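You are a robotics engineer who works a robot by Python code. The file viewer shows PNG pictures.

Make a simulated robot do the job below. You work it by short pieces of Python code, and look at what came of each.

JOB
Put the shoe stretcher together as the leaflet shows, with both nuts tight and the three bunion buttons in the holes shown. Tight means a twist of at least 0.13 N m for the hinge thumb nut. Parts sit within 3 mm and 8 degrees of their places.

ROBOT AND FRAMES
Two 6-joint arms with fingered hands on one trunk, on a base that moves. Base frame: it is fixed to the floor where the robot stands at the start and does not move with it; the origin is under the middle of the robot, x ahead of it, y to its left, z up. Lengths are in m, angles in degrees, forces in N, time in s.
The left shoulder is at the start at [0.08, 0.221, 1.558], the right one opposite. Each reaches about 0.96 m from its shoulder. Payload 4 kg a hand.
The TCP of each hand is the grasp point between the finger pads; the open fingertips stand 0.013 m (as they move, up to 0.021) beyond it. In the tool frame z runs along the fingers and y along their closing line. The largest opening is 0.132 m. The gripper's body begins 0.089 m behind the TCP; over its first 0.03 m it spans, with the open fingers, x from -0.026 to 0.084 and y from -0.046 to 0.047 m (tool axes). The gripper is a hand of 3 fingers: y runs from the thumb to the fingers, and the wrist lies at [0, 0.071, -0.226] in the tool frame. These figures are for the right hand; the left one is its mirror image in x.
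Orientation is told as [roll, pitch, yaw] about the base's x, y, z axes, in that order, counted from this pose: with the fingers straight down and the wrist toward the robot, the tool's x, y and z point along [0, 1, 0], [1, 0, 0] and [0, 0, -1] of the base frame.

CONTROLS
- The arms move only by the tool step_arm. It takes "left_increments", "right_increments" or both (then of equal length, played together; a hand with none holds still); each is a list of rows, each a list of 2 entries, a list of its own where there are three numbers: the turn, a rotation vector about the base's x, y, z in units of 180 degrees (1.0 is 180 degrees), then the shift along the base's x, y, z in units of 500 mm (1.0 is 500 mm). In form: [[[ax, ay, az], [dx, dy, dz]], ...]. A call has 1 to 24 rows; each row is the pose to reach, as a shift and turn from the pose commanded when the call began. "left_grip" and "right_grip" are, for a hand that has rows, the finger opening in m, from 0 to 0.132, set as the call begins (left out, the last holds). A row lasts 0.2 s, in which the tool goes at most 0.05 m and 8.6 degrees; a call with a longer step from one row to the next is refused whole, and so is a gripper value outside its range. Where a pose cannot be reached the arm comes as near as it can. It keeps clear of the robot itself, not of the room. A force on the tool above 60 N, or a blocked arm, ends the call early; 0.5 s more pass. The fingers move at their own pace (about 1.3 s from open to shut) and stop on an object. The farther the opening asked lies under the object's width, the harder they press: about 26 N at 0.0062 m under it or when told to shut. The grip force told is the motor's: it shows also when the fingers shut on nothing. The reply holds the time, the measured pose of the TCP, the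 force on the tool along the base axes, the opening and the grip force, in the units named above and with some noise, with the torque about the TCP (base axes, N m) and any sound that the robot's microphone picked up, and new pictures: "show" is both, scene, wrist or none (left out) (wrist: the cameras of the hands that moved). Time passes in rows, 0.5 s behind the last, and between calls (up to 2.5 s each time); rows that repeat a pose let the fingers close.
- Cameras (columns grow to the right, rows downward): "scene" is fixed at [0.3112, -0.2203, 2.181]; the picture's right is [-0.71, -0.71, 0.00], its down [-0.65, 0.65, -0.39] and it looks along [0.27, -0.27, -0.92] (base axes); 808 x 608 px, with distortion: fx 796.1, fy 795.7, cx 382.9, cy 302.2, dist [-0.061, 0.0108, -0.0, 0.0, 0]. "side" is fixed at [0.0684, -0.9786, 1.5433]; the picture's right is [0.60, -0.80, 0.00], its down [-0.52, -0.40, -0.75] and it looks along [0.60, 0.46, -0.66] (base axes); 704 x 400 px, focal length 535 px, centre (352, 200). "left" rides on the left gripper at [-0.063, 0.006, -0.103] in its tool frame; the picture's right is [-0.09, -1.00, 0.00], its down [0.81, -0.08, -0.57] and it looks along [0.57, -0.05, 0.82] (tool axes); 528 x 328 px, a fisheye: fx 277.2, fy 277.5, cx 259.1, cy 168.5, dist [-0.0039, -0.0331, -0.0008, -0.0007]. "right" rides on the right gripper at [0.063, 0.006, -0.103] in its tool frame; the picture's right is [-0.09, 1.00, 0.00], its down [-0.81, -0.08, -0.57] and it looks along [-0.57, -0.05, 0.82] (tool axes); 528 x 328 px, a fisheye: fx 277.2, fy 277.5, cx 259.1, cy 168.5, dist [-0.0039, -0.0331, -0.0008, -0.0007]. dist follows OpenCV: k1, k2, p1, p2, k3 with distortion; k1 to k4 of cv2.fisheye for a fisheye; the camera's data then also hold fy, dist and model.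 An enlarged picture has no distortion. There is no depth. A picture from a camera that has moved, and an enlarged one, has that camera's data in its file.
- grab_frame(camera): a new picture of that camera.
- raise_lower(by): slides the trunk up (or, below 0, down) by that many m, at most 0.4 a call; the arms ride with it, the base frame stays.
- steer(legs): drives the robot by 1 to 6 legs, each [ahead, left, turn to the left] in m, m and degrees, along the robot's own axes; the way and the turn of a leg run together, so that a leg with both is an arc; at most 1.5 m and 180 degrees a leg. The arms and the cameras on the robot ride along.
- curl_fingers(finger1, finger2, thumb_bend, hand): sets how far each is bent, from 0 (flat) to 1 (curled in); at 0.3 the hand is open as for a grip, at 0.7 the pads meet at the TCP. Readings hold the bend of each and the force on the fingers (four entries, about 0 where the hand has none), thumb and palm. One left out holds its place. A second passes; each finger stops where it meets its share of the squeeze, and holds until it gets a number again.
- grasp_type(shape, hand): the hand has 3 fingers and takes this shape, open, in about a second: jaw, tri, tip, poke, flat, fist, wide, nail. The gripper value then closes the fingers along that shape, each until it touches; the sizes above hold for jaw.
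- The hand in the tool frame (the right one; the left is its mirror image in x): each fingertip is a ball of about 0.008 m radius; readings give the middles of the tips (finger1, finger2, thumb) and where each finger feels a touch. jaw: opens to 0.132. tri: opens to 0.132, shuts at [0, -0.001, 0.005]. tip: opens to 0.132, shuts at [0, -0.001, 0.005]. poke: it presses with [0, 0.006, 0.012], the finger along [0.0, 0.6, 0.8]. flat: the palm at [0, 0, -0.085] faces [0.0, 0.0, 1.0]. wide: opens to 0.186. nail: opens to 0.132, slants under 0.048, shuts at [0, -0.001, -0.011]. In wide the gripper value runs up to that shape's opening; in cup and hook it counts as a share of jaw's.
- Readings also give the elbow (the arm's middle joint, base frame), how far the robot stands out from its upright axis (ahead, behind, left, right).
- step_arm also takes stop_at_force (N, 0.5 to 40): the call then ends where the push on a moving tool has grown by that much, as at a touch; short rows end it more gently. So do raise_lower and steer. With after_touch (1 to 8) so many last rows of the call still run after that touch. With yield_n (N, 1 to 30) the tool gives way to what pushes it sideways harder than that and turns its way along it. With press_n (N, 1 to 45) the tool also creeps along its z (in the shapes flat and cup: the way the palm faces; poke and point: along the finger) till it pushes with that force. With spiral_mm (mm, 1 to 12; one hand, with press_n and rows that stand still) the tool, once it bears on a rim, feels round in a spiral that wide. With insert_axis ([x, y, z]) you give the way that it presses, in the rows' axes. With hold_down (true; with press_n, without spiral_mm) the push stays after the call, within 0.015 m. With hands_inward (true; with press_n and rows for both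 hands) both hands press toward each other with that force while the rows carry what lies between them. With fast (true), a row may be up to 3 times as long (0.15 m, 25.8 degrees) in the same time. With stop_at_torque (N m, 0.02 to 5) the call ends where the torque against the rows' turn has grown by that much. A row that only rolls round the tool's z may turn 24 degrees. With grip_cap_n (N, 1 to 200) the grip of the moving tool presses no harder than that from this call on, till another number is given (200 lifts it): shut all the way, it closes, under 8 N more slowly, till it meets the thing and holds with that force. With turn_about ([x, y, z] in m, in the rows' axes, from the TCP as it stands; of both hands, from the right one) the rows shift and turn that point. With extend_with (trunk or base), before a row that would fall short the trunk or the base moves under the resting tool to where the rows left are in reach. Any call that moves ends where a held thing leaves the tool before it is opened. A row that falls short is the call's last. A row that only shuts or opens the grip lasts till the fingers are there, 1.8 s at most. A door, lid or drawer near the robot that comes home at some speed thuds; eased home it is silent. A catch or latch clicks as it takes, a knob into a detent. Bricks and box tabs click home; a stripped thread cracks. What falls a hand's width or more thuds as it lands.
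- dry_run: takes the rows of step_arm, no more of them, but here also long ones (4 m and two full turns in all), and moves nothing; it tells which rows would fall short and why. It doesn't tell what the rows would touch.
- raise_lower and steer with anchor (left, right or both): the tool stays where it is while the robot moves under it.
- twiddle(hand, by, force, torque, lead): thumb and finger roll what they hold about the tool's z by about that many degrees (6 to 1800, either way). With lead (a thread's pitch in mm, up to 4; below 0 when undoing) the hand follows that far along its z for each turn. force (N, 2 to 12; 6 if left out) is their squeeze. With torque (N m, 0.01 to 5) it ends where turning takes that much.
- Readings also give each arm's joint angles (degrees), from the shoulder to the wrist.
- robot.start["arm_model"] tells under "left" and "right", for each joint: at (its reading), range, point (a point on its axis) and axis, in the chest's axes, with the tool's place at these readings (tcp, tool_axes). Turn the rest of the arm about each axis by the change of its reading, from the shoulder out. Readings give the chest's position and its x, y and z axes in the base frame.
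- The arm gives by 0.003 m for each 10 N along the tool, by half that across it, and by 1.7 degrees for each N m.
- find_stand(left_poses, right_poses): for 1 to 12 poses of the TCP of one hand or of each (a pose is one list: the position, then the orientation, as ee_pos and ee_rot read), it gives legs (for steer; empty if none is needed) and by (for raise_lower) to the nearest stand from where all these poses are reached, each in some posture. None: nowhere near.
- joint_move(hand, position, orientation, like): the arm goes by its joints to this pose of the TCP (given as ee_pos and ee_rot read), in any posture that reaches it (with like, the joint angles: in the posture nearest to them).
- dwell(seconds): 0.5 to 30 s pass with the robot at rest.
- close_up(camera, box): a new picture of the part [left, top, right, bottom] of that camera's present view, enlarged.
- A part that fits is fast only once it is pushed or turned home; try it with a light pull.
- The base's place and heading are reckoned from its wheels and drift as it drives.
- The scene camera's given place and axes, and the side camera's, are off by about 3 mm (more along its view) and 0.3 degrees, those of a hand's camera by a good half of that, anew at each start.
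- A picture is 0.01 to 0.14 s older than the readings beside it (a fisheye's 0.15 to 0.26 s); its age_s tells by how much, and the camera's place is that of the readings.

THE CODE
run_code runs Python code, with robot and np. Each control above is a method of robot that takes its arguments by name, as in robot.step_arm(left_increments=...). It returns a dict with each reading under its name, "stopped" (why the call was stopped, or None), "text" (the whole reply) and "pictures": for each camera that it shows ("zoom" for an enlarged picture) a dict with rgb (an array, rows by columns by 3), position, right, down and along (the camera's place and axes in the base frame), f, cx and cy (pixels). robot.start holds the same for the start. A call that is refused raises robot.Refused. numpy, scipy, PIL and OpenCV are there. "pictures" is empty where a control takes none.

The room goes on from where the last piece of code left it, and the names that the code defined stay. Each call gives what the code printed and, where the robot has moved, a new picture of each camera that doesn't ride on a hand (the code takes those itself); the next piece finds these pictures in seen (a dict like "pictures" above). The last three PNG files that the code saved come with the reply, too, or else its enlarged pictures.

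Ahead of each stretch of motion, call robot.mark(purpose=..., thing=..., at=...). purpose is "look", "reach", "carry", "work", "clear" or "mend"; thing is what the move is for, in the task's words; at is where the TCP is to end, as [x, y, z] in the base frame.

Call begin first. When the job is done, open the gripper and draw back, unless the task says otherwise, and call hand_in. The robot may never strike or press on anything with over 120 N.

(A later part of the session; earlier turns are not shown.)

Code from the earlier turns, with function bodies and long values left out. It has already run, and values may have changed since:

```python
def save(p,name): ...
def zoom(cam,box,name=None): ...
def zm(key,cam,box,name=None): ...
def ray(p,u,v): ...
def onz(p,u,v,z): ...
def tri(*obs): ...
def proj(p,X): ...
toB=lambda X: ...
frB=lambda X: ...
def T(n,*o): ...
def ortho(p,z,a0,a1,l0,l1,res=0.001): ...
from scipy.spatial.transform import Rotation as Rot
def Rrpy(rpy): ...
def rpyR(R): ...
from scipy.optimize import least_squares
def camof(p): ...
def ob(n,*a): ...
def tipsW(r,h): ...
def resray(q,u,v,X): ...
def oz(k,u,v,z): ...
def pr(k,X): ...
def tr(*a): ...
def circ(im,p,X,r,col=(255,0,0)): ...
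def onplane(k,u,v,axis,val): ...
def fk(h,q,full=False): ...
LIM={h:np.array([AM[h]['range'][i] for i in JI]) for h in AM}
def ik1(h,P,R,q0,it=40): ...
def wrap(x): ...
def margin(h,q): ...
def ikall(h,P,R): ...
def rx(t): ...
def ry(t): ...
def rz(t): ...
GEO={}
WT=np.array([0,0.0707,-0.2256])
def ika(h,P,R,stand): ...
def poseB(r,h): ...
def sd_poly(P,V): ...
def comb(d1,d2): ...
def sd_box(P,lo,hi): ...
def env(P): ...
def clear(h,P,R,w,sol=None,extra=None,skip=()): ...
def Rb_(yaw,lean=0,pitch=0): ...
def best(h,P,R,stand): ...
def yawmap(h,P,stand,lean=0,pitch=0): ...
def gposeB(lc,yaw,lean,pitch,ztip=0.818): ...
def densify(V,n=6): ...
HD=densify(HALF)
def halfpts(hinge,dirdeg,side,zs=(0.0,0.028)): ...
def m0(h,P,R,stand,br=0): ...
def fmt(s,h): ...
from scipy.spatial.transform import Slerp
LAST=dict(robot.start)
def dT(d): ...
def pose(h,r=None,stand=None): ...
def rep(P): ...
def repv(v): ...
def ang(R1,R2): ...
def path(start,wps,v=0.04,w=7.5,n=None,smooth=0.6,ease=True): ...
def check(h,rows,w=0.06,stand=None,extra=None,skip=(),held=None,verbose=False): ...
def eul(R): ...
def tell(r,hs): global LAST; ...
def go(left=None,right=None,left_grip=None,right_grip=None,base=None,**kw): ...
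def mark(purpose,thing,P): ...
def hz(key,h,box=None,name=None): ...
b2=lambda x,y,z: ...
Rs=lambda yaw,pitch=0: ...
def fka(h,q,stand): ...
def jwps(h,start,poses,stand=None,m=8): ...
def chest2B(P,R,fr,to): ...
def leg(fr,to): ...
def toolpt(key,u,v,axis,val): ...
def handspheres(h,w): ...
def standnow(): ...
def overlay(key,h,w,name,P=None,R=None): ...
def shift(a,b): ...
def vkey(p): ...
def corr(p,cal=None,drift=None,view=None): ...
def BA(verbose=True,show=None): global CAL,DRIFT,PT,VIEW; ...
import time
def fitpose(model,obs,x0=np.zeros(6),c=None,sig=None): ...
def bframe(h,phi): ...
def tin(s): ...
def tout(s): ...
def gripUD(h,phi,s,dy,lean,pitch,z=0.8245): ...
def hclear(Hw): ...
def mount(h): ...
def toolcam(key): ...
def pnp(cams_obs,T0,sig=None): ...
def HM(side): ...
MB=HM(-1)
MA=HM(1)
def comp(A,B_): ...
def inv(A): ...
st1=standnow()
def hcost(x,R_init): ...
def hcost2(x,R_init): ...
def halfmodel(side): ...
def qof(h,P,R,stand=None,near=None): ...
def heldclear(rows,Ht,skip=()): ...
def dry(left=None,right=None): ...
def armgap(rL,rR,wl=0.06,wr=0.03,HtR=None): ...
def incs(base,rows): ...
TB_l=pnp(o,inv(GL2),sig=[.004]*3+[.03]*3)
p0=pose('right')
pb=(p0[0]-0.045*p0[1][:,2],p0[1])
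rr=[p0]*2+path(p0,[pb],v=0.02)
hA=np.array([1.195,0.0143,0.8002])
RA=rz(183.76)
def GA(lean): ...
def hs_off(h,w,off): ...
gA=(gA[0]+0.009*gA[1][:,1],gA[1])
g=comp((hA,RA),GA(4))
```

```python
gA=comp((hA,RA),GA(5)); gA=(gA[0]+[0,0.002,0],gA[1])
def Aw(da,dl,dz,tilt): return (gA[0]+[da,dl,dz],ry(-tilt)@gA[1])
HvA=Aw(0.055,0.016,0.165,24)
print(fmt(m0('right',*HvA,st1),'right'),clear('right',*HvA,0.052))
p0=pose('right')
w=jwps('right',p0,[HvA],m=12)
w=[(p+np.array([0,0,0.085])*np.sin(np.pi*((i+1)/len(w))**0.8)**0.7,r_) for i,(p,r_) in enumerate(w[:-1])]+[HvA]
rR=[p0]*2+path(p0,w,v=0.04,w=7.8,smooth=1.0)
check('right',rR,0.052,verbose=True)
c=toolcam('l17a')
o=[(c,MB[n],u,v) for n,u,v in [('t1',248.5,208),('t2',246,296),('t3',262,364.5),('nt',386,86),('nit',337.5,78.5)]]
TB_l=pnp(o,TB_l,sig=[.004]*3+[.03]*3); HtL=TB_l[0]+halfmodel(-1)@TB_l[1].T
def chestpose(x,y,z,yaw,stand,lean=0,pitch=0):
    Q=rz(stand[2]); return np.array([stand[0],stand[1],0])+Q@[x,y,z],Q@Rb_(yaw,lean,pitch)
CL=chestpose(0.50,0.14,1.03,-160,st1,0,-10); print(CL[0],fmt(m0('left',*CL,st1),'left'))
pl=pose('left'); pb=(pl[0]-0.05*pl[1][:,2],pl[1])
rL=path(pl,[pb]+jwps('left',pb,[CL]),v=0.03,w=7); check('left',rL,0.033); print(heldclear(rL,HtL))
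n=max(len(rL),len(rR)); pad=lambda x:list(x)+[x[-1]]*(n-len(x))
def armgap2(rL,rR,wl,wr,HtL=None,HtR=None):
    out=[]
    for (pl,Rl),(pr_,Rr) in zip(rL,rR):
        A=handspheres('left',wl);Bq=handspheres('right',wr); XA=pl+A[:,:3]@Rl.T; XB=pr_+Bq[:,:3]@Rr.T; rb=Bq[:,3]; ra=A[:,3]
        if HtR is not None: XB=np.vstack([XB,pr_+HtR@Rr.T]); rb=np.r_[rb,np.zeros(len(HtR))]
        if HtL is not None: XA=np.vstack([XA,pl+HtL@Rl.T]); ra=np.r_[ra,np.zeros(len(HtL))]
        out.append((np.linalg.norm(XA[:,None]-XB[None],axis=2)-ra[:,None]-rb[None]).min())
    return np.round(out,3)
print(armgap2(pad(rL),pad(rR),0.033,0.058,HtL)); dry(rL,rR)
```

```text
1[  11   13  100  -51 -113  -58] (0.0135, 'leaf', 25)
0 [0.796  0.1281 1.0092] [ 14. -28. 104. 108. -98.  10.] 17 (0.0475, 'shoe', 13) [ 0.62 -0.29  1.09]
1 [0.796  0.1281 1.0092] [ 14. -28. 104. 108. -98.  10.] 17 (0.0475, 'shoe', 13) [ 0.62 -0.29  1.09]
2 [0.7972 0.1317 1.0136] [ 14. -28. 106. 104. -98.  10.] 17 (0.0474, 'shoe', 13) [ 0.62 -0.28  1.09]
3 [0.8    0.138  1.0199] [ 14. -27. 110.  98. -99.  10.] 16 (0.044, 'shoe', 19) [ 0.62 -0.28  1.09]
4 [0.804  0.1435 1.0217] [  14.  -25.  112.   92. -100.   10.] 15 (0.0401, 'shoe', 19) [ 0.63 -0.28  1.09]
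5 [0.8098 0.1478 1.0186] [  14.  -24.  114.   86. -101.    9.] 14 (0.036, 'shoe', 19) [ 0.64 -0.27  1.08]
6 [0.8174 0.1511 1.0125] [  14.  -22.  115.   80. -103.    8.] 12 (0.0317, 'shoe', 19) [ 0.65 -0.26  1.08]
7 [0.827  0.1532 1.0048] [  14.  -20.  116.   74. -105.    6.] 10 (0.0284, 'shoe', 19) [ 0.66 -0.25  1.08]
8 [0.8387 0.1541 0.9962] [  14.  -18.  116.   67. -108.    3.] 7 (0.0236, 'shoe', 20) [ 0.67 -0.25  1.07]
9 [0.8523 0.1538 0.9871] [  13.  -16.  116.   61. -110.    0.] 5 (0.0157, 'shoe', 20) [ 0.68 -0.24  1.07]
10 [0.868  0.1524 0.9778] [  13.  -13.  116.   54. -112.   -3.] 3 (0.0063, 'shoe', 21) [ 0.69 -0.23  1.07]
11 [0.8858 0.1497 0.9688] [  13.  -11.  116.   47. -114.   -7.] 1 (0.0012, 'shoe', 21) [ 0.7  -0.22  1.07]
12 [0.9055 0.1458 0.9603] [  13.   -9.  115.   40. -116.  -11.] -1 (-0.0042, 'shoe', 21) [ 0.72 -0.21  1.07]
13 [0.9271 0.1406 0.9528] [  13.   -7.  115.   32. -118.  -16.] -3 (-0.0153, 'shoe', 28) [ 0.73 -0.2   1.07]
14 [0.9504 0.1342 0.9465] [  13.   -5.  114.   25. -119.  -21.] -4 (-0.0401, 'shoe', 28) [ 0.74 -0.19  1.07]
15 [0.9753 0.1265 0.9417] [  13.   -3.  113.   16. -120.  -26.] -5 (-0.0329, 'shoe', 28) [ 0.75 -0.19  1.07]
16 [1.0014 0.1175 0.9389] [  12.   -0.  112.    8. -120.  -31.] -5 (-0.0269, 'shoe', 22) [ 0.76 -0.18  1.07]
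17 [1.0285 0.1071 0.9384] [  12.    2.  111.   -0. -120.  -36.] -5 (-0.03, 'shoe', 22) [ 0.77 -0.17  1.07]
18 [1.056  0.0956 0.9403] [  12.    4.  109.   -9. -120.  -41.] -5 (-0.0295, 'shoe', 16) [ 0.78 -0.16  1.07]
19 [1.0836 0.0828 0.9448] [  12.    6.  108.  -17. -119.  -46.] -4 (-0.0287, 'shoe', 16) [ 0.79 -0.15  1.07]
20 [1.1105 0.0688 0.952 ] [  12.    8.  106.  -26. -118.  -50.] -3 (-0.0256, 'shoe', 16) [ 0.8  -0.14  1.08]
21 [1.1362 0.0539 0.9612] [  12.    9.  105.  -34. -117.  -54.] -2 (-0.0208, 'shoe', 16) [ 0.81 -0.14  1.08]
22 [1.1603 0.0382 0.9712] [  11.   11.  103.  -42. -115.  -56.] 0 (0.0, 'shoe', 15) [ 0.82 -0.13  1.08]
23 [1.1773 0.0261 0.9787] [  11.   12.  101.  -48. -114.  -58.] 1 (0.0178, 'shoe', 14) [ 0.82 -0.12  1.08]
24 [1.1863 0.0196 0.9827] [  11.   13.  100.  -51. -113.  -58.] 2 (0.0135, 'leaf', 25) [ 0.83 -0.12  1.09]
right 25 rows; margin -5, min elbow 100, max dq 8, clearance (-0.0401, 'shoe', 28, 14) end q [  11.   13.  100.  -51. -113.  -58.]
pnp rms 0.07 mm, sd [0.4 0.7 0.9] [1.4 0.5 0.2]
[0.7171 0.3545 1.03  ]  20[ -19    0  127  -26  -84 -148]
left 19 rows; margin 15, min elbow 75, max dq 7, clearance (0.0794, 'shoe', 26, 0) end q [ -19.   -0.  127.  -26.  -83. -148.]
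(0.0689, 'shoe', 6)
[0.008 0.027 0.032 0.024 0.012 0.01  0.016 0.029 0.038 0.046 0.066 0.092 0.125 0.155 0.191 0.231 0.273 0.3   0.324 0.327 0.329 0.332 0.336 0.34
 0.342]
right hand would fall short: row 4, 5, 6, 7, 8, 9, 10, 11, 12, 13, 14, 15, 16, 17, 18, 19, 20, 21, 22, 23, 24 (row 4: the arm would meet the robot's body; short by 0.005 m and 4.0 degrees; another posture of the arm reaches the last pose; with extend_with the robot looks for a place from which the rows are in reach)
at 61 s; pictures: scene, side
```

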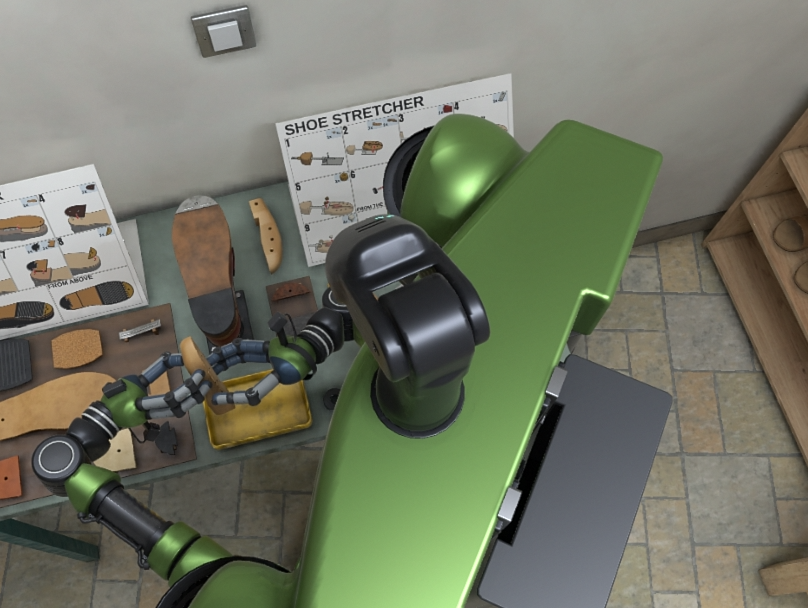

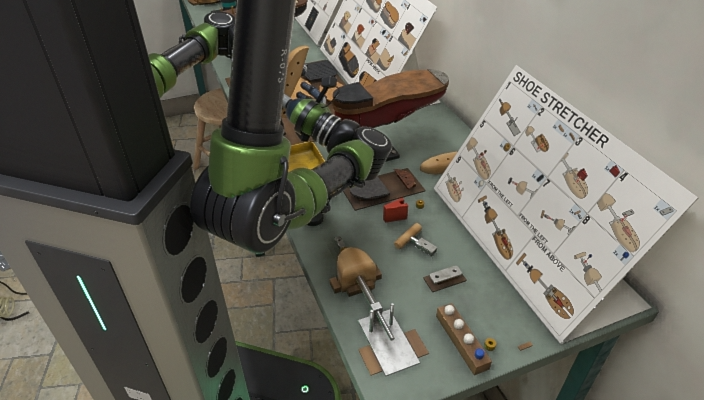

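```python
from scipy.interpolate import CubicSpline
def RZ(t): t=np.radians(t);c,s=np.cos(t),np.sin(t);M=np.zeros((len(t),3,3));M[:,0,0]=c;M[:,0,1]=-s;M[:,1,0]=s;M[:,1,1]=c;M[:,2,2]=1;return M
def RY(t): t=np.radians(t);c,s=np.cos(t),np.sin(t);M=np.zeros((len(t),3,3));M[:,0,0]=c;M[:,0,2]=s;M[:,2,0]=-s;M[:,2,2]=c;M[:,1,1]=1;return M
def fkv(h,Q,stand):
    g=GEO[h];s=g['s']; Rb=rz(stand[2]); C=np.array([stand[0],stand[1],stand[3]])+Rb@np.array([0.0046,0,0]); sh=C+Rb@g['sh']
    Ra=Rb@RZ(s*Q[:,0]); Rf=Ra@RY(-Q[:,1]-Q[:,2]); el=sh+Ra@RY(-Q[:,1])@np.array([g['u'][0],0,g['u'][1]]); W_=el+Rf@np.array([g['f'][0],0,g['f'][1]])
    U,_,Vt=np.linalg.svd(g['R0']); R=Rf@RZ(s*Q[:,3])@RY(-Q[:,4])@RZ(s*Q[:,5])@(U@Vt)
    return W_-R@WT,R,el,W_,sh,(el-[stand[0],stand[1],0])@Rb
CLUT={'tray':([0.742,0.003,0.79],[0.868,0.19,0.825]),'matL':([0.738,0.215,0.79],[1.046,0.6,0.822]),'matR':([0.868,-0.053,0.79],[1.035,0.034,0.82]),
      'heel':([0.765,-0.252,0.79],[0.833,-0.185,0.858]),'rod':([0.775,-0.38,0.79],[0.823,-0.135,0.833]),'studs':([0.777,-0.341,0.79],[0.822,-0.33,0.856]),
      'rack':([0.895,-0.469,0.79],[0.924,-0.349,0.837]),'wedge':([0.911,-0.117,0.79],[0.959,-0.089,0.838]),'link':([0.91,-0.302,0.79],[0.985,-0.266,0.818]),
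      'handle':([0.90,-0.226,0.79],[0.97,-0.145,0.817]),'ring':([0.763,-0.062,0.79],[0.801,-0.024,0.813])}
def clut(X,skip=()): return {k:sd_box(X,*v) for k,v in CLUT.items() if k not in skip}
def envmin(X,skip=()):
    E={**env(X),**clut(X,skip)}; return np.min([v for k,v in E.items() if k not in skip],0)
def optpath(h,start,goal,w,held=None,cl=0.03,jm=8,K=4,init=None,skip=(),stand=None,N=22,other=None):
    stand=stand or standnow(); q0=qof(h,*start,stand);q1=qof(h,*goal,stand)
    S=handspheres(h,w); C=S[:,:3];rad=S[:,3]
    if held is not None: hh=held[::6]; C=np.vstack([C,hh]);rad=np.r_[rad,np.zeros(len(hh))]
    tk=np.linspace(0,1,K+2); t=np.linspace(0,1,N); Bs=CubicSpline(tk,np.eye(K+2),bc_type='natural')(t)
    x0=np.array([q0+(q1-q0)*u for u in tk[1:-1]]) if init is None else np.array([qof(h,*p,stand) for p in init]); ta=np.linspace(0.2,0.85,3)[None,:,None]
    def geo(Q):
        P,R,el,W_,sh,elc=fkv(h,Q,stand); X=np.concatenate([P[:,None]+np.einsum('nij,mj->nmi',R,C),el[:,None]+(W_-el)[:,None]*ta,el[:,None]],1)
        rr=np.r_[rad,0.06,0.052,0.045,0.068]; d=envmin(X.reshape(-1,3),skip).reshape(len(Q),-1)-rr
        if other is not None: d=np.minimum(d,(np.linalg.norm(X[:,:,None]-other[None,None,:,:3],axis=3)-other[:,3]).min(2)-rr)
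        return P,R,d,sd_box(elc,[-0.25,-0.115,0],[-0.04,0.115,2])
    Qe=np.array([q0,q1]); _,_,de,ce=geo(Qe); me=np.minimum(Qe-LIM[h][:,0],LIM[h][:,1]-Qe)
    ramp=lambda e,tar,k:np.minimum(tar,np.minimum(e[0]+k*t.reshape(-1,*[1]*(e.ndim-1)),e[1]+k*(1-t).reshape(-1,*[1]*(e.ndim-1))))
    dt=ramp(de,cl,0.12); ct=ramp(ce,0.09,0.1); mt=ramp(me,jm,25)
    def f(x):
        Q=Bs@np.vstack([q0,x.reshape(K,6),q1]); P,R,d,c=geo(Q); m=np.minimum(Q-LIM[h][:,0],LIM[h][:,1]-Q)
        dR=np.linalg.norm(np.diff(R,axis=0),axis=(1,2))
        return np.concatenate([(np.diff(Q,axis=0)/25).ravel(),(np.diff(P,axis=0)/0.04).ravel(),dR*3,(np.diff(P,2,axis=0)/0.02).ravel(),(np.maximum(dt-d,0)*500).ravel(),np.maximum(ct-c,0)*500,(np.maximum(mt-m,0)*1.5).ravel()])
    s=least_squares(f,x0.ravel(),max_nfev=40,x_scale=10)
    Bs2=CubicSpline(tk,np.eye(K+2),bc_type='natural')(np.linspace(0,1,41)); Q=Bs2@np.vstack([q0,s.x.reshape(K,6),q1]); P,R,d,c=geo(Q)
    print('opt cost %.1f minclear(mid) %.3f column %.3f'%(s.cost,d[3:-3].min(),c.min()))
    return [(p,r_) for p,r_ in zip(P[1:-1],R[1:-1])]+[goal]
t=time.time()
HvA=Aw(0.05,0.014,0.14,27); print(fmt(m0('right',*HvA,st1),'right'),clear('right',*HvA,0.052))
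init=[(np.array([0.83,0.10,1.03]),Slerp([0,1],Rot.from_matrix([p0[1],HvA[1]]))(u).as_matrix()) if u<0.3 else (np.array(pp),Slerp([0,1],Rot.from_matrix([p0[1],HvA[1]]))(u).as_matrix()) for u,pp in zip((0.2,0.4,0.6,0.8),(0,(0.92,0.08,1.04),(1.02,0.05,1.04),(1.12,0.02,1.02)))]
w=optpath('right',p0,HvA,0.055,init=init,cl=0.025); print(time.time()-t)
rR=[p0]*3+path(p0,w,v=0.04,w=7.8,smooth=0.3)
check('right',rR,0.052,verbose=True)
n=max(len(rL),len(rR)); print(armgap2(pad(rL),pad(rR),0.033,0.058,HtL)); dry(rL,rR)
```

```text
5[  10   10   99  -51 -109  -53] (0.0091, 'leaf', 25)
opt cost 11.0 minclear(mid) 0.023 column 0.070
3.2469325065612793
0 [0.796  0.1281 1.0092] [ 14. -28. 104. 108. -98.  10.] 17 (0.0475, 'shoe', 13) [ 0.62 -0.29  1.09]
1 [0.796  0.1281 1.0092] [ 14. -28. 104. 108. -98.  10.] 17 (0.0475, 'shoe', 13) [ 0.62 -0.29  1.09]
2 [0.796  0.1281 1.0092] [ 14. -28. 104. 108. -98.  10.] 17 (0.0475, 'shoe', 13) [ 0.62 -0.29  1.09]
3 [0.7983 0.1339 1.0111] [ 14. -27. 105. 104. -98.  10.] 17 (0.0441, 'shoe', 13) [ 0.62 -0.28  1.09]
4 [0.8042 0.1434 1.0138] [ 14. -25. 108.  98. -99.  11.] 16 (0.0356, 'shoe', 19) [ 0.63 -0.28  1.09]
5 [0.8128 0.1512 1.0157] [  14.  -23.  111.   92. -100.   11.] 15 (0.028, 'shoe', 19) [ 0.64 -0.27  1.08]
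6 [0.8238 0.1571 1.0173] [  14.  -22.  113.   85. -101.   11.] 14 (0.0275, 'shoe', 19) [ 0.65 -0.26  1.08]
7 [0.8369 0.1609 1.0188] [  14.  -20.  116.   79. -101.   12.] 14 (0.0348, 'shoe', 19) [ 0.66 -0.26  1.08]
8 [0.8514 0.1622 1.0206] [  14.  -19.  119.   72. -102.   11.] 13 (0.0383, 'shoe', 21) [ 0.66 -0.25  1.08]
9 [0.8666 0.1608 1.0225] [  14.  -18.  122.   66. -103.   11.] 12 (0.0405, 'shoe', 22) [ 0.67 -0.25  1.07]
10 [0.882  0.1565 1.0248] [  14.  -17.  125.   59. -104.    9.] 11 (0.0448, 'shoe', 22) [ 0.67 -0.24  1.07]
11 [0.8977 0.1497 1.0272] [  14.  -17.  128.   52. -105.    8.] 10 (0.0422, 'shoe', 28) [ 0.67 -0.24  1.07]
12 [0.9139 0.1406 1.03  ] [  14.  -17.  130.   46. -106.    6.] 9 (0.0293, 'shoe', 28) [ 0.68 -0.24  1.07]
13 [0.931  0.1299 1.0329] [  14.  -17.  133.   38. -107.    3.] 8 (0.0259, 'shoe', 28) [ 0.68 -0.24  1.07]
14 [0.9496 0.1184 1.0356] [  14.  -17.  135.   31. -107.   -0.] 8 (0.0262, 'shoe', 28) [ 0.68 -0.24  1.07]
15 [0.9704 0.107  1.0378] [  14.  -16.  136.   24. -107.   -4.] 8 (0.0264, 'shoe', 28) [ 0.68 -0.24  1.07]
16 [0.9937 0.0961 1.0392] [  14.  -15.  136.   17. -107.   -8.] 8 (0.0266, 'shoe', 28) [ 0.68 -0.24  1.07]
17 [1.0195 0.0859 1.0403] [  14.  -14.  136.    9. -106.  -12.] 9 (0.027, 'shoe', 28) [ 0.69 -0.23  1.07]
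18 [1.0478 0.076  1.0422] [  14.  -12.  135.    2. -106.  -16.] 9 (0.0292, 'shoe', 28) [ 0.7  -0.22  1.07]
19 [1.0777 0.0664 1.0459] [  14.   -9.  133.   -6. -105.  -19.] 10 (0.0359, 'shoe', 28) [ 0.72 -0.21  1.07]
20 [1.1075 0.0573 1.0501] [  14.   -6.  131.  -14. -105.  -22.] 10 (0.0475, 'shoe', 28) [ 0.73 -0.2   1.07]
21 [1.1349 0.0491 1.0513] [  13.   -3.  127.  -22. -105.  -25.] 10 (0.0603, 'shoe', 28) [ 0.75 -0.19  1.07]
22 [1.1565 0.0427 1.0456] [  13.   -0.  123.  -29. -105.  -29.] 10 (0.0564, 'leaf', 26) [ 0.76 -0.18  1.07]
23 [1.1703 0.038  1.0322] [  12.    2.  118.  -35. -106.  -33.] 9 (0.0429, 'leaf', 26) [ 0.77 -0.17  1.07]
24 [1.1781 0.0339 1.0146] [  12.    4.  114.  -40. -107.  -38.] 8 (0.0326, 'leaf', 25) [ 0.78 -0.16  1.07]
25 [1.1817 0.0295 0.9958] [  11.    6.  109.  -44. -107.  -43.] 8 (0.0229, 'leaf', 25) [ 0.79 -0.15  1.07]
26 [1.1825 0.0244 0.9774] [  11.    8.  104.  -47. -108.  -47.] 7 (0.0154, 'leaf', 25) [ 0.8  -0.14  1.08]
27 [1.1819 0.0201 0.9644] [  11.    9.  100.  -50. -109.  -51.] 6 (0.011, 'leaf', 25) [ 0.81 -0.14  1.08]
28 [1.1813 0.0176 0.9577] [  10.   10.   98.  -51. -109.  -53.] 6 (0.0091, 'leaf', 25) [ 0.81 -0.13  1.08]
right 29 rows; margin 6, min elbow 98, max dq 8, clearance (0.0091, 'leaf', 25, 28) end q [  10.   10.   98.  -51. -109.  -53.]
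[0.008 0.027 0.035 0.028 0.014 0.009 0.015 0.034 0.047 0.059 0.077 0.102 0.134 0.17  0.21  0.238 0.253 0.271 0.291 0.302 0.303 0.305 0.307 0.311
 0.316 0.321 0.327 0.332 0.333]
every row is in reach
at 61 s; pictures: scene, side
```

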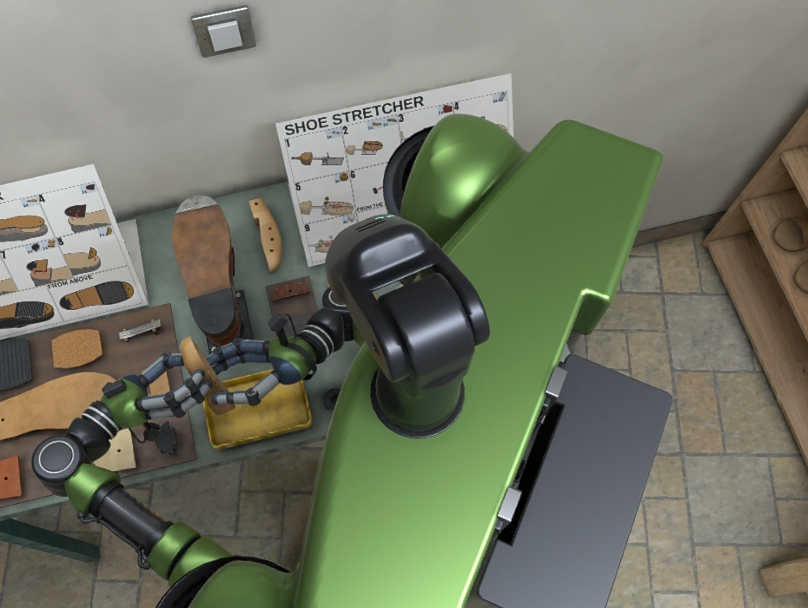

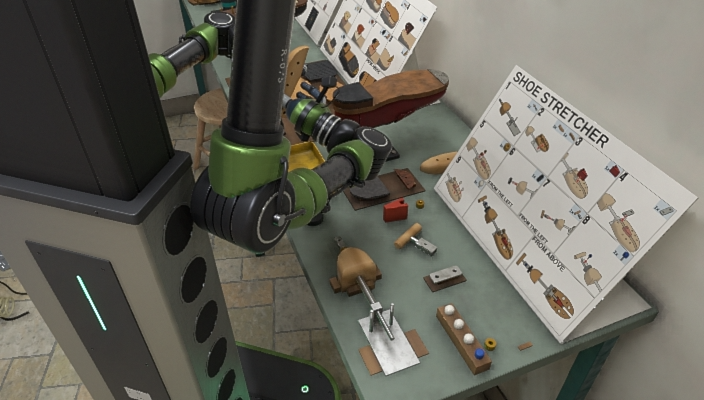

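```python
pb=(pl[0]-0.09*pl[1][:,2],pl[1])
rL=path(pl,[pb]+jwps('left',pb,[CL]),v=0.03,w=7); check('left',rL,0.033); print(heldclear(rL,HtL))
k=max(i for i,(p,_) in enumerate(w) if p[2]>0.992)
rR=[p0]*4+path(p0,w[:k+1],v=0.04,w=7.8,smooth=0.3); check('right',rR,0.052)
n=max(len(rL),len(rR)); g=armgap2(pad(rL),pad(rR),0.033,0.058,HtL); print(g)
assert g[1:].min()>0.02 and dry(rL,rR)
mark('reach','left toe half',rR[-1][0])
go(left=rL,right=rR,right_grip=0.052)
hz('l18a','left',[150,0,380,290],'a.png');hz('r18','right',None,'b.png');zm('s18','scene',[200,130,340,290],'c.png')
```

```text
left 21 rows; margin 12, min elbow 68, max dq 6, clearance (0.0793, 'shoe', 26, 0) end q [ -19.   -0.  127.  -26.  -83. -148.]
(0.0651, 'table', 10)
right 28 rows; margin 8, min elbow 104, max dq 8, clearance (0.0231, 'leaf', 25, 27) end q [  11.    6.  109.  -44. -107.  -42.]
[0.008 0.029 0.055 0.071 0.065 0.049 0.038 0.037 0.05  0.057 0.069 0.085 0.107 0.135 0.167 0.203 0.242 0.252 0.268 0.288 0.302 0.303 0.304 0.307
 0.311 0.315 0.319 0.321]
every row is in reach
left t=67.3 [0.7158 0.3547 1.029 ] yaw -108.6 lean -7.5 pitch -6.4 F [ 0.  -0.2 -1.3] M [ 0.   -0.02 -0.02] w 0.0327 g 11.1 ff [5.3, 5.1, 0.0, 0.0, 10.3, 0.0] q [-18.4, -1.0, 0.0, 128.0, -25.8, -83.8, -147.8]
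right t=67.3 [1.1823 0.029  0.9975] yaw 85.2 lean -12.3 pitch -39.8 F [0.  0.4 0. ] M [ 0.02 -0.03  0.01] w 0.0508 g 0.1 ff [0.1, 0.0, 0.0, 0.0, 0.1, 0.0] q [11.3, 5.7, 0.0, 110.1, -43.7, -107.9, -43.1]
  > left joints allow a turn about the tool's z of: [20.0, -50.0]
  > right joints allow a turn about the tool's z of: [20.0, -130.0]
at 67 s; pictures: scene, side, a.png, b.png, c.png
```

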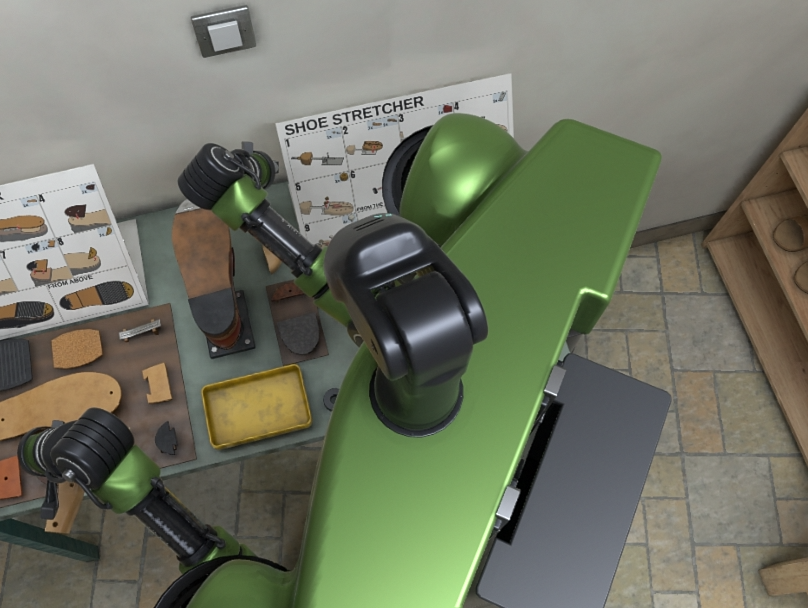

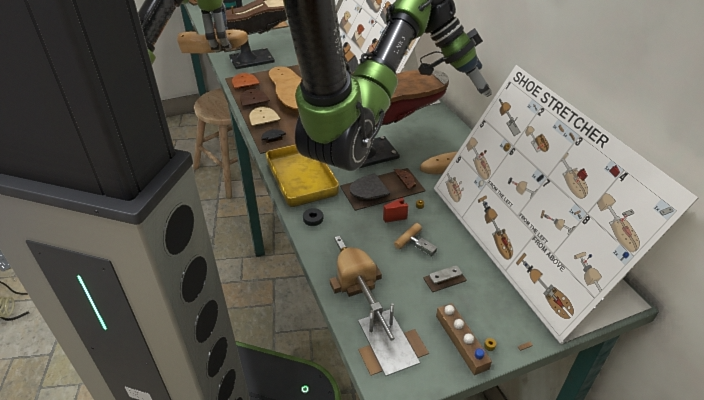

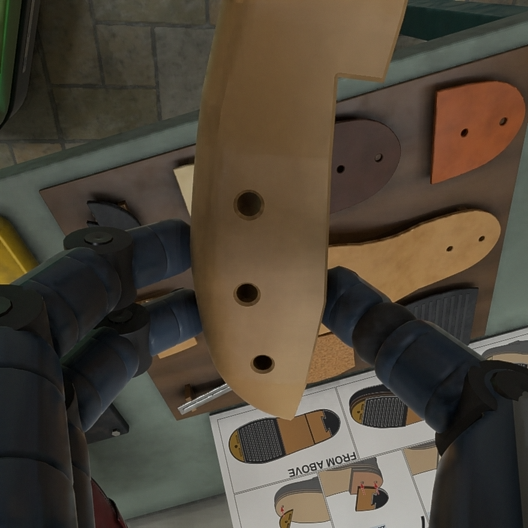

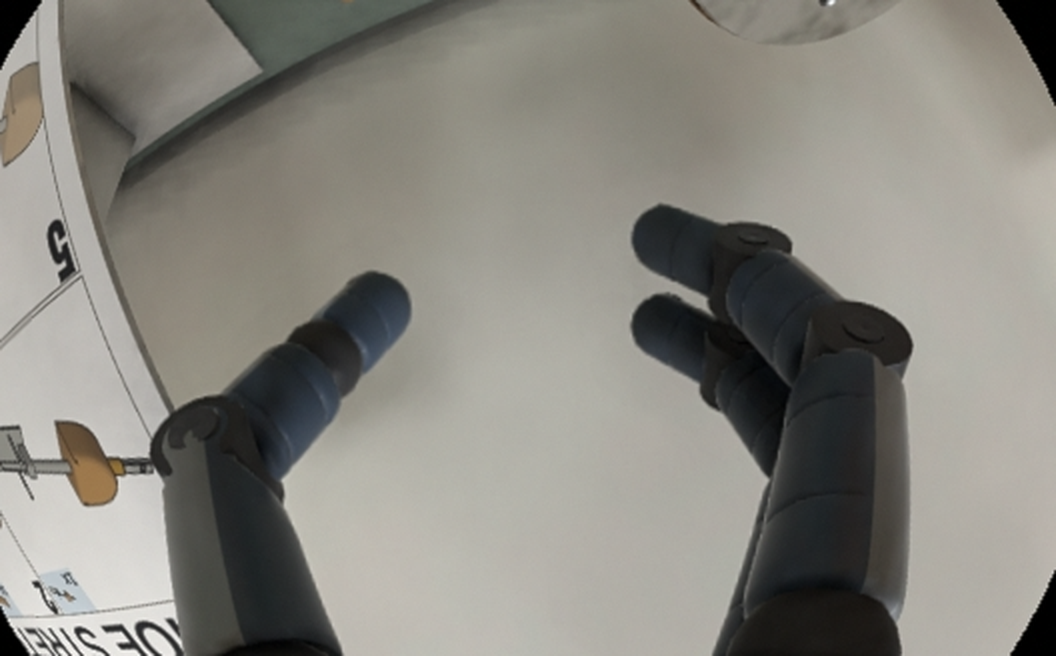

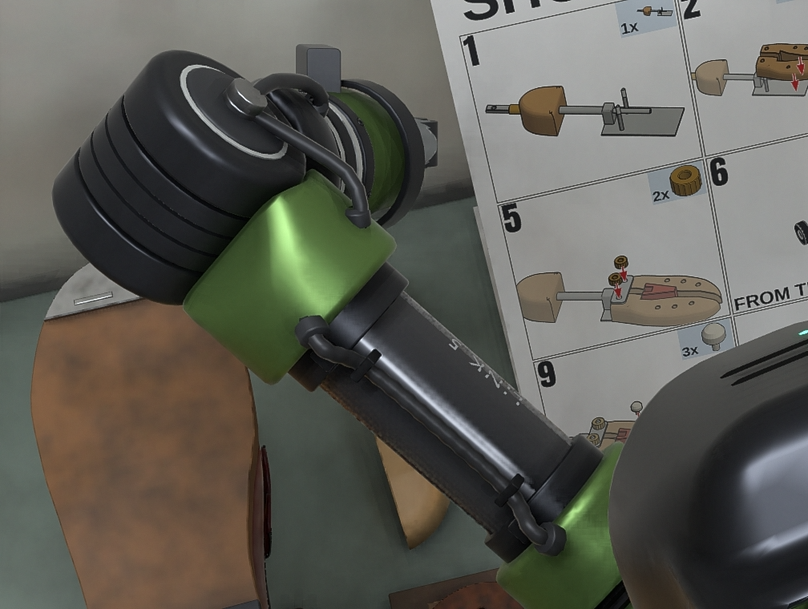

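```python
wp=[Aw(0.058,0.018,0.135,25),Aw(0.055,0.013,0.09,16),Aw(0.045,0.010,0.055,9),Aw(0.02,0.005,0.032,4),Aw(0.003,0.001,0.018,1),Aw(0,0,0,0)]
rA=path(pose('right'),wp,v=0.016,w=4,smooth=0.5,ease=False)
APOLY=halfpts((1.195,0.0143),183.76,1)[:len(HD):6,:2]
exA=lambda X:{'A':comb(sd_poly(X[:,:2],APOLY),X[:,2]-np.interp(X[:,0],[1.14,1.195],[0.829,0.836]))}
check('right',rA,0.052,skip=('table',),extra=exA,verbose=True); dry(right=rA)
```

```text
0 [1.1838 0.0274 0.9879] [  11.    8.  107.  -45. -108.  -46.] 7 (0.0186, 'leaf', 25) [ 0.8  -0.14  1.07]
1 [1.1853 0.0258 0.9782] [  11.    9.  104.  -46. -109.  -48.] 6 (0.0152, 'leaf', 25) [ 0.81 -0.14  1.08]
2 [1.1868 0.0242 0.9685] [  11.   10.  101.  -48. -109.  -50.] 6 (0.013, 'leaf', 25) [ 0.81 -0.13  1.08]
3 [1.1882 0.0226 0.9586] [  11.   11.   98.  -49. -109.  -52.] 6 (0.0121, 'leaf', 25) [ 0.82 -0.13  1.08]
4 [1.1887 0.021  0.9467] [  12.   12.   95.  -49. -109.  -54.] 6 (0.0081, 'shoe', 13) [ 0.82 -0.13  1.08]
5 [1.1879 0.0193 0.9321] [  12.   13.   92.  -47. -110.  -54.] 5 (0.007, 'shoe', 13) [ 0.83 -0.12  1.08]
6 [1.1868 0.0177 0.9171] [  13.   14.   90.  -46. -109.  -55.] 6 (0.009, 'shoe', 13) [ 0.83 -0.12  1.09]
7 [1.1845 0.0162 0.9023] [  14.   14.   87.  -44. -109.  -56.] 6 (0.0101, 'shoe', 13) [ 0.84 -0.12  1.09]
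8 [1.1805 0.0149 0.8878] [  15.   15.   84.  -42. -109.  -56.] 6 (0.0101, 'shoe', 13) [ 0.84 -0.12  1.09]
9 [1.1751 0.0135 0.8741] [  15.   15.   82.  -41. -109.  -56.] 6 (0.0123, 'shoe', 13) [ 0.84 -0.12  1.09]
10 [1.1657 0.0115 0.863 ] [  15.   15.   80.  -39. -110.  -57.] 5 (0.0126, 'shoe', 13) [ 0.84 -0.12  1.09]
11 [1.1547 0.0092 0.8529] [  15.   15.   80.  -38. -110.  -57.] 5 (0.012, 'A', 28) [ 0.84 -0.12  1.09]
12 [1.1435 0.0068 0.8431] [  15.   14.   79.  -37. -111.  -57.] 4 (0.006, 'A', 28) [ 0.84 -0.12  1.09]
13 [1.1349 0.0047 0.8319] [  16.   14.   78.  -36. -110.  -57.] 5 (0.0049, 'A', 28) [ 0.84 -0.13  1.09]
14 [1.1313 0.0036 0.8177] [  16.   14.   75.  -35. -109.  -56.] 6 (0.006, 'A', 28) [ 0.84 -0.13  1.09]
right 15 rows; margin 4, min elbow 75, max dq 3, clearance (0.0049, 'A', 28, 13) end q [  16.   14.   75.  -35. -109.  -56.]
every row is in reach
at 67 s; pictures: scene, side
```

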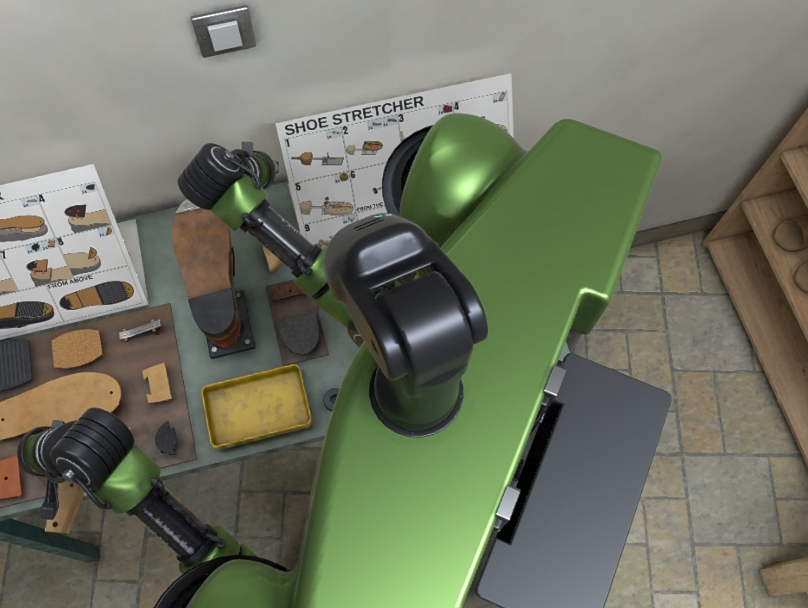

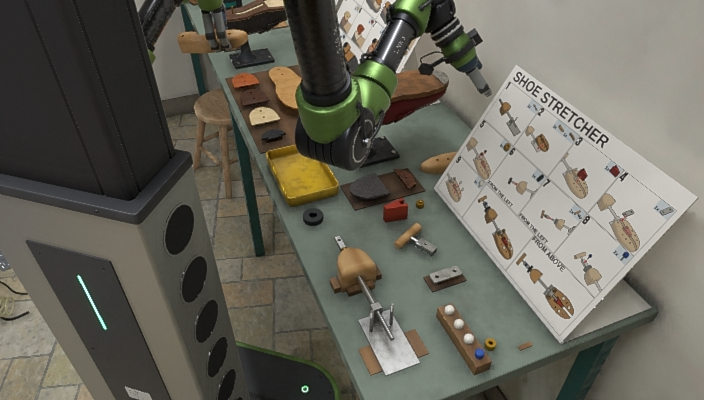

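```python
mark('reach','left toe half',gA[0])
r=go(right=rA,stop_at_force=4)
hz('r19a','right',[150,0,380,290],'a.png')
zm('d19','side',[385,60,500,190],'b.png');zm('s19','scene',[200,150,340,300],'c.png')
```

```text
right t=75.8 [1.1307 0.004  0.8163] yaw 87.6 lean -0.1 pitch -5.0 F [0.1 0.1 1.4] M [-0.01 -0.01 -0.01] w 0.0508 g 0.1 ff [0.0, 0.0, 0.0, 0.0, 0.0, 0.0] q [15.4, 13.1, 0.0, 76.1, -35.2, -109.2, -55.9]
  > right joints allow a turn about the tool's z of: [10.0, -110.0]
at 76 s; pictures: scene, side, a.png, b.png, c.png
```

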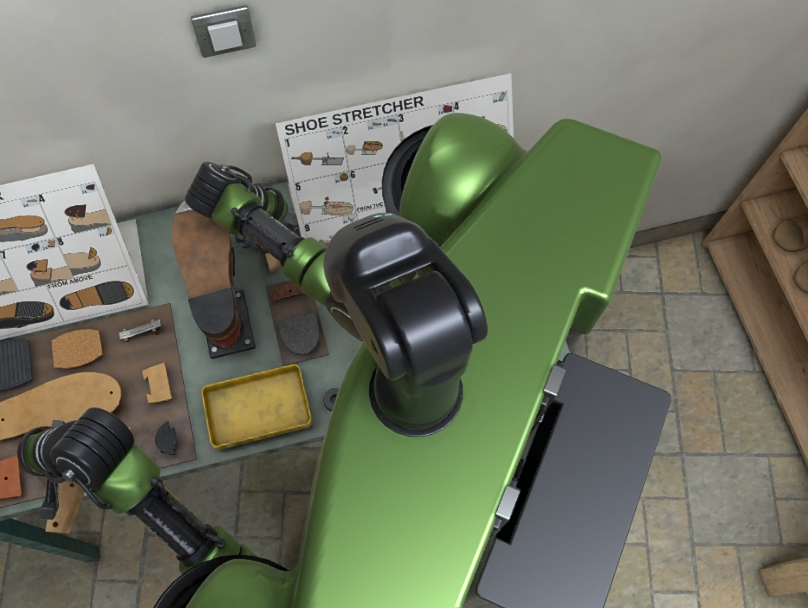

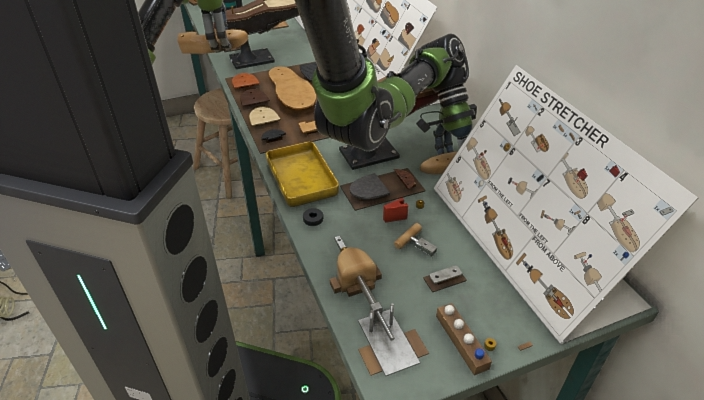

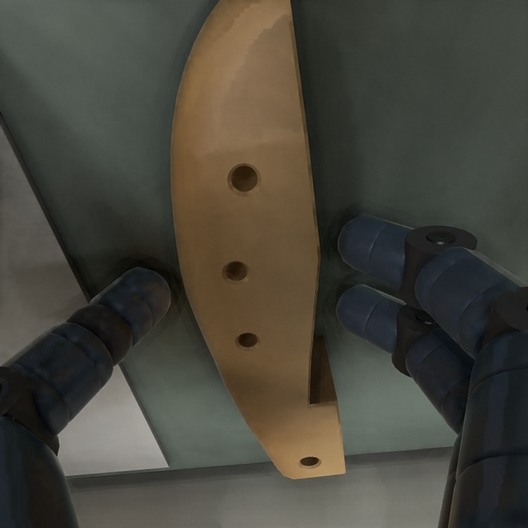

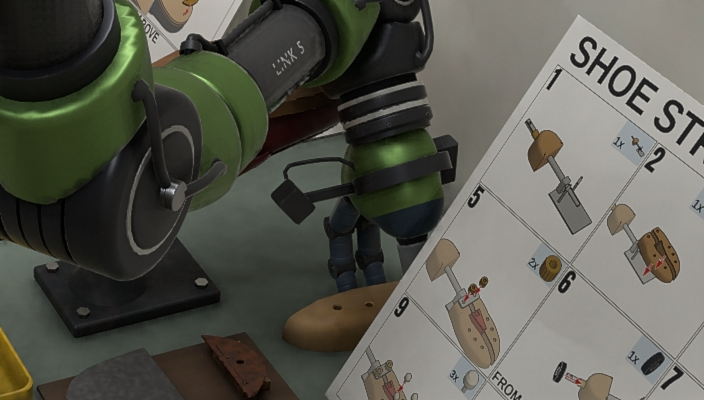

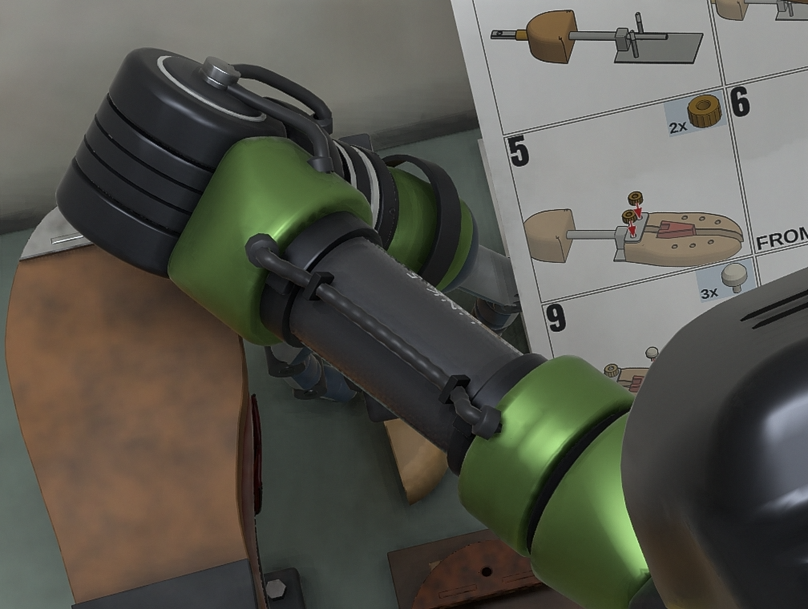

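```python
ob('Ah','s_A',324,85,'r19a',310,461.5);ob('A1','s_A',421,261,'r19a',247.5,340.5);ob('A2','s_A',437,339,'r19a',235.5,270.5);ob('A3','s_A',435,419,'r19a',244.5,178)
ob('Ac','s_A',270,65,'r19a',345,473.5);ob('An','s_A',307,187,'r19a',338,403)
go(right=[pose('right')]*2,right_grip=0.0,grip_cap_n=11)
print(LAST['right_fingertips'])
hz('r20a','right',[150,0,380,290],'a.png')
BA(show=['Ah','A1','A2','A3','Ac','An','Bh','studF','studN','pl_hf'])
c=toolcam('r19a')
oA19=[('ht',310,461.5),('t1',247.5,340.5),('t2',235.5,270.5),('t3',244.5,178),('cit',345,473.5),('nt',338,403)]
TA0=comp(inv(pose('right')),(hA,RA)); T=pnp([(c,MA[n],u,v) for n,u,v in oA19],TA0,sig=[.003]*3+[.03]*3); print(TA0[0],T[0],np.degrees(Rot.from_matrix(TA0[1].T@T[1]).as_rotvec()))
print({n:((toB(PT[n])-toB(PT['Ah']))@RA*1000).round(1) for n in ('A1','A2','A3','Ac','An')})
```

```text
right t=77.4 [1.1307 0.004  0.8163] yaw 87.6 lean -0.1 pitch -5.0 F [-0.8  0.4 -0.3] M [ 0.02  0.05 -0.01] w 0.0305 g 11.1 ff [7.0, 5.3, 0.0, 0.1, 12.2, 0.0] q [15.4, 13.1, 0.0, 76.2, -35.2, -109.2, -55.9]
  > right joints allow a turn about the tool's z of: [10.0, -110.0]
[[0.0121, 0.0244, 0.0063], [-0.0124, 0.0233, 0.0044], [-0.0003, -0.0243, 0.0039]]
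scene [ 2.1652  1.141  -2.1893] [ 0.2613 -0.1737  0.2705]
side [-0.0663  0.6249  0.7241] [ 0.0686 -0.1745 -0.0739]
right [-0.0498  0.3509 -3.1035] [ 0.0975 -0.1237  0.0178]
left [ 0. -0. -0.] [-0.  0.  0.]
drift 1 [-1.8527 -5.6921 -0.1015] [-0.0073  0.0178 -0.457 ]
view r0_a [ 0.2  0.1 -0.1] [-0.03 -0.17 -0.07]
view r19a [-0.   0.2 -0. ] [-0.05 -0.   -0.  ]
view r2 [-0.5  0.2  0.1] [ 0.06 -0.25 -0.06]
view r4a [ 0. -0.  0.] [0.01 0.03 0.04]
view r3a [ 0.3 -0.4 -0.1] [0.16 0.2  0.13]
Ah [1.1964 0.0145 0.8339] [0.1, 0.1]
A1 [ 1.1404 -0.0003  0.8268] [0.0, 0.0]
A2 [1.1155 0.0002 0.8278] [0.1, 0.1, 0.1, 0.2]
A3 [1.0919 0.0058 0.8282] [0.3, 0.4, 0.2, 0.1]
Ac [1.2061 0.0274 0.8342] [0.1, 0.1]
An [1.1683 0.0252 0.8306] [0.1, 0.1]
Bh [1.1633 0.2082 0.8359] [0.3, 0.1, 0.1, 0.1]
studF [ 0.8168 -0.3362  0.8558] [0.1, 0.0, 0.1]
studN [ 0.7811 -0.3361  0.8553] [0.2, 0.1, 0.4]
pl_hf [ 0.8284 -0.3078  0.802 ] [0.0, 0.0]
pnp rms 0.20 mm, sd [0.5 0.4 0.3] [0.6 0.4 0.1]
[-0.0615  0.0136  0.0216] [-0.0602  0.0172  0.0218] [-3.5412 -0.7075  0.0931]
{'A1': array([56.8, 11.1, -7.1]), 'A2': array([81.6,  9. , -6.1]), 'A3': array([104.8,   1.9,  -5.7]), 'Ac': array([-10.5, -12.2,   0.3]), 'An': array([ 27.3, -12.4,  -3.3])}
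at 77 s; pictures: scene, side, a.png
```

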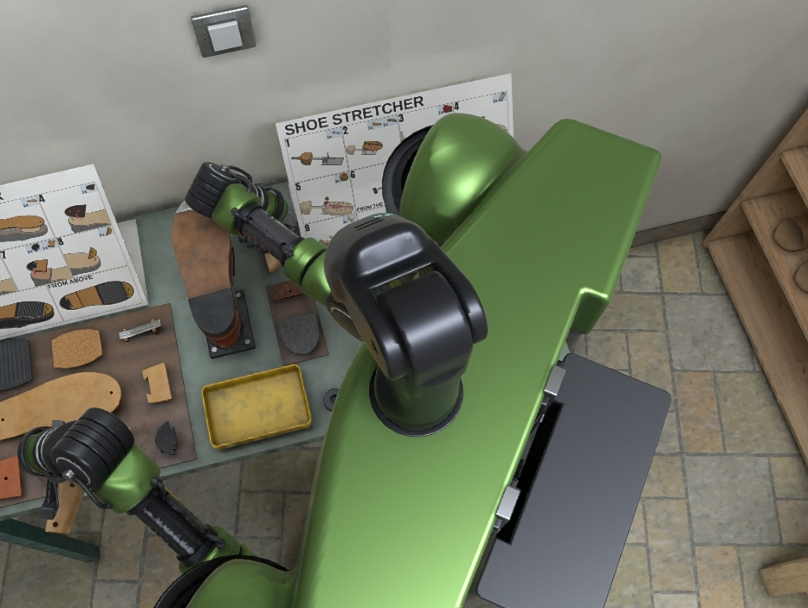

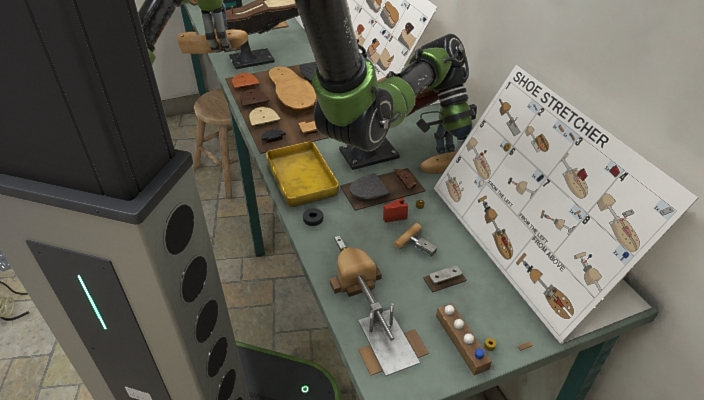

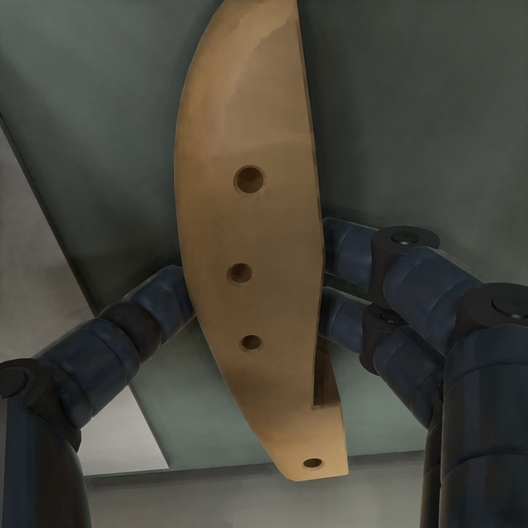

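```python
def backmodel(key,T,obs,M):
    "model points moved sideways onto their rays, for a part whose pose T in the tool is known"
    c=toolcam(key); out={}
    for n,u,v in obs:
        o,d=ray(c,u,v); o=(o-T[0])@T[1]; d=d@T[1]; out[n]=o+d*(M[n][2]-o[2])/d[2]
    return out
MAr=backmodel('r19a',TA0,oA19,MA); print({n:(v*1000).round(1) for n,v in MAr.items()})
oA20=[('ht',313.5,463.5),('t1',251.5,342.5),('t2',239,273),('t3',249,180.5),('cit',348,475),('nt',341,404.5)]
c=toolcam('r20a'); TA_r=pnp([(c,MAr[n],u,v) for n,u,v in oA20],TA0,sig=[.003]*3+[.03]*3); print(TA_r[0]-TA0[0],np.degrees(Rot.from_matrix(TA0[1].T@TA_r[1]).as_rotvec()))
HtR=TA_r[0]+halfmodel(1)@TA_r[1].T
wp=[Aw(0.002,0.001,0.012,0.5),Aw(0.02,0.005,0.032,4),Aw(0.04,0.009,0.055,9),Aw(0.043,0.008,0.09,16),Aw(0.04,0.008,0.125,22),Aw(0.03,0.008,0.16,28)]
rA=path(pose('right'),wp,v=0.016,w=4,smooth=0.5,ease=False)
check('right',rA,0.032,skip=('table',),verbose=True); print(heldclear(rA,HtR,skip=('table',)),heldclear(rA,HtR))
```

```text
{'ht': array([ 1.2, -1.9, 35.7]), 't1': array([57.5,  9.1, 28.8]), 't2': array([81.4,  7.1, 28.6]), 't3': array([103.8,   0. ,  28. ]), 'cit': array([-10.8, -13.8,  35.2]), 'nt': array([ 28. , -14.2,  32.4])}
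pnp rms 0.06 mm, sd [0.5 0.4 0.3] [0.7 0.4 0.1]
[-0.0009  0.0008 -0.0004] [0.6227 0.2909 0.0873]
0 [1.1354 0.0049 0.8299] [  15.   14.   77.  -36. -110.  -57.] 5 (0.0101, 'leaf', 3) [ 0.84 -0.13  1.09]
1 [1.1439 0.007  0.8415] [  15.   14.   79.  -37. -110.  -57.] 5 (0.0122, 'leaf', 3) [ 0.84 -0.12  1.09]
2 [1.1537 0.0091 0.8525] [  15.   15.   80.  -38. -110.  -57.] 5 (0.0141, 'shoe', 13) [ 0.84 -0.12  1.09]
3 [1.1632 0.011  0.8636] [  15.   15.   81.  -39. -110.  -56.] 5 (0.0113, 'shoe', 13) [ 0.84 -0.12  1.09]
4 [1.1703 0.0122 0.8759] [  15.   15.   83.  -41. -110.  -56.] 5 (0.0098, 'shoe', 13) [ 0.84 -0.12  1.09]
5 [1.1727 0.0121 0.8902] [  14.   14.   86.  -42. -110.  -56.] 5 (0.0091, 'shoe', 13) [ 0.83 -0.13  1.09]
6 [1.1737 0.0117 0.905 ] [  13.   12.   90.  -44. -110.  -56.] 5 (0.0087, 'shoe', 13) [ 0.83 -0.13  1.08]
7 [1.1732 0.0116 0.9198] [  13.   11.   93.  -46. -111.  -55.] 4 (0.0047, 'leaf', 25) [ 0.82 -0.13  1.08]
8 [1.1718 0.0116 0.9345] [  12.   10.   96.  -48. -111.  -55.] 4 (0.0042, 'leaf', 25) [ 0.82 -0.13  1.08]
9 [1.1692 0.0116 0.9491] [  11.    9.   99.  -49. -111.  -55.] 4 (0.0073, 'leaf', 25) [ 0.81 -0.14  1.08]
10 [1.1653 0.0116 0.9634] [  10.    8.  102.  -51. -112.  -55.] 3 (0.0153, 'leaf', 25) [ 0.8  -0.14  1.08]
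11 [1.1613 0.0116 0.9777] [   9.    7.  105.  -53. -112.  -54.] 3 (0.0194, 'leaf', 26) [ 0.8  -0.14  1.07]
right 12 rows; margin 3, min elbow 77, max dq 3, clearance (0.0042, 'leaf', 25, 8) end q [   9.    7.  105.  -53. -112.  -54.]
(0.0075, 'wall', 6) (0.0075, 'wall', 6)
at 77 s; pictures: none, as the robot has not moved
```

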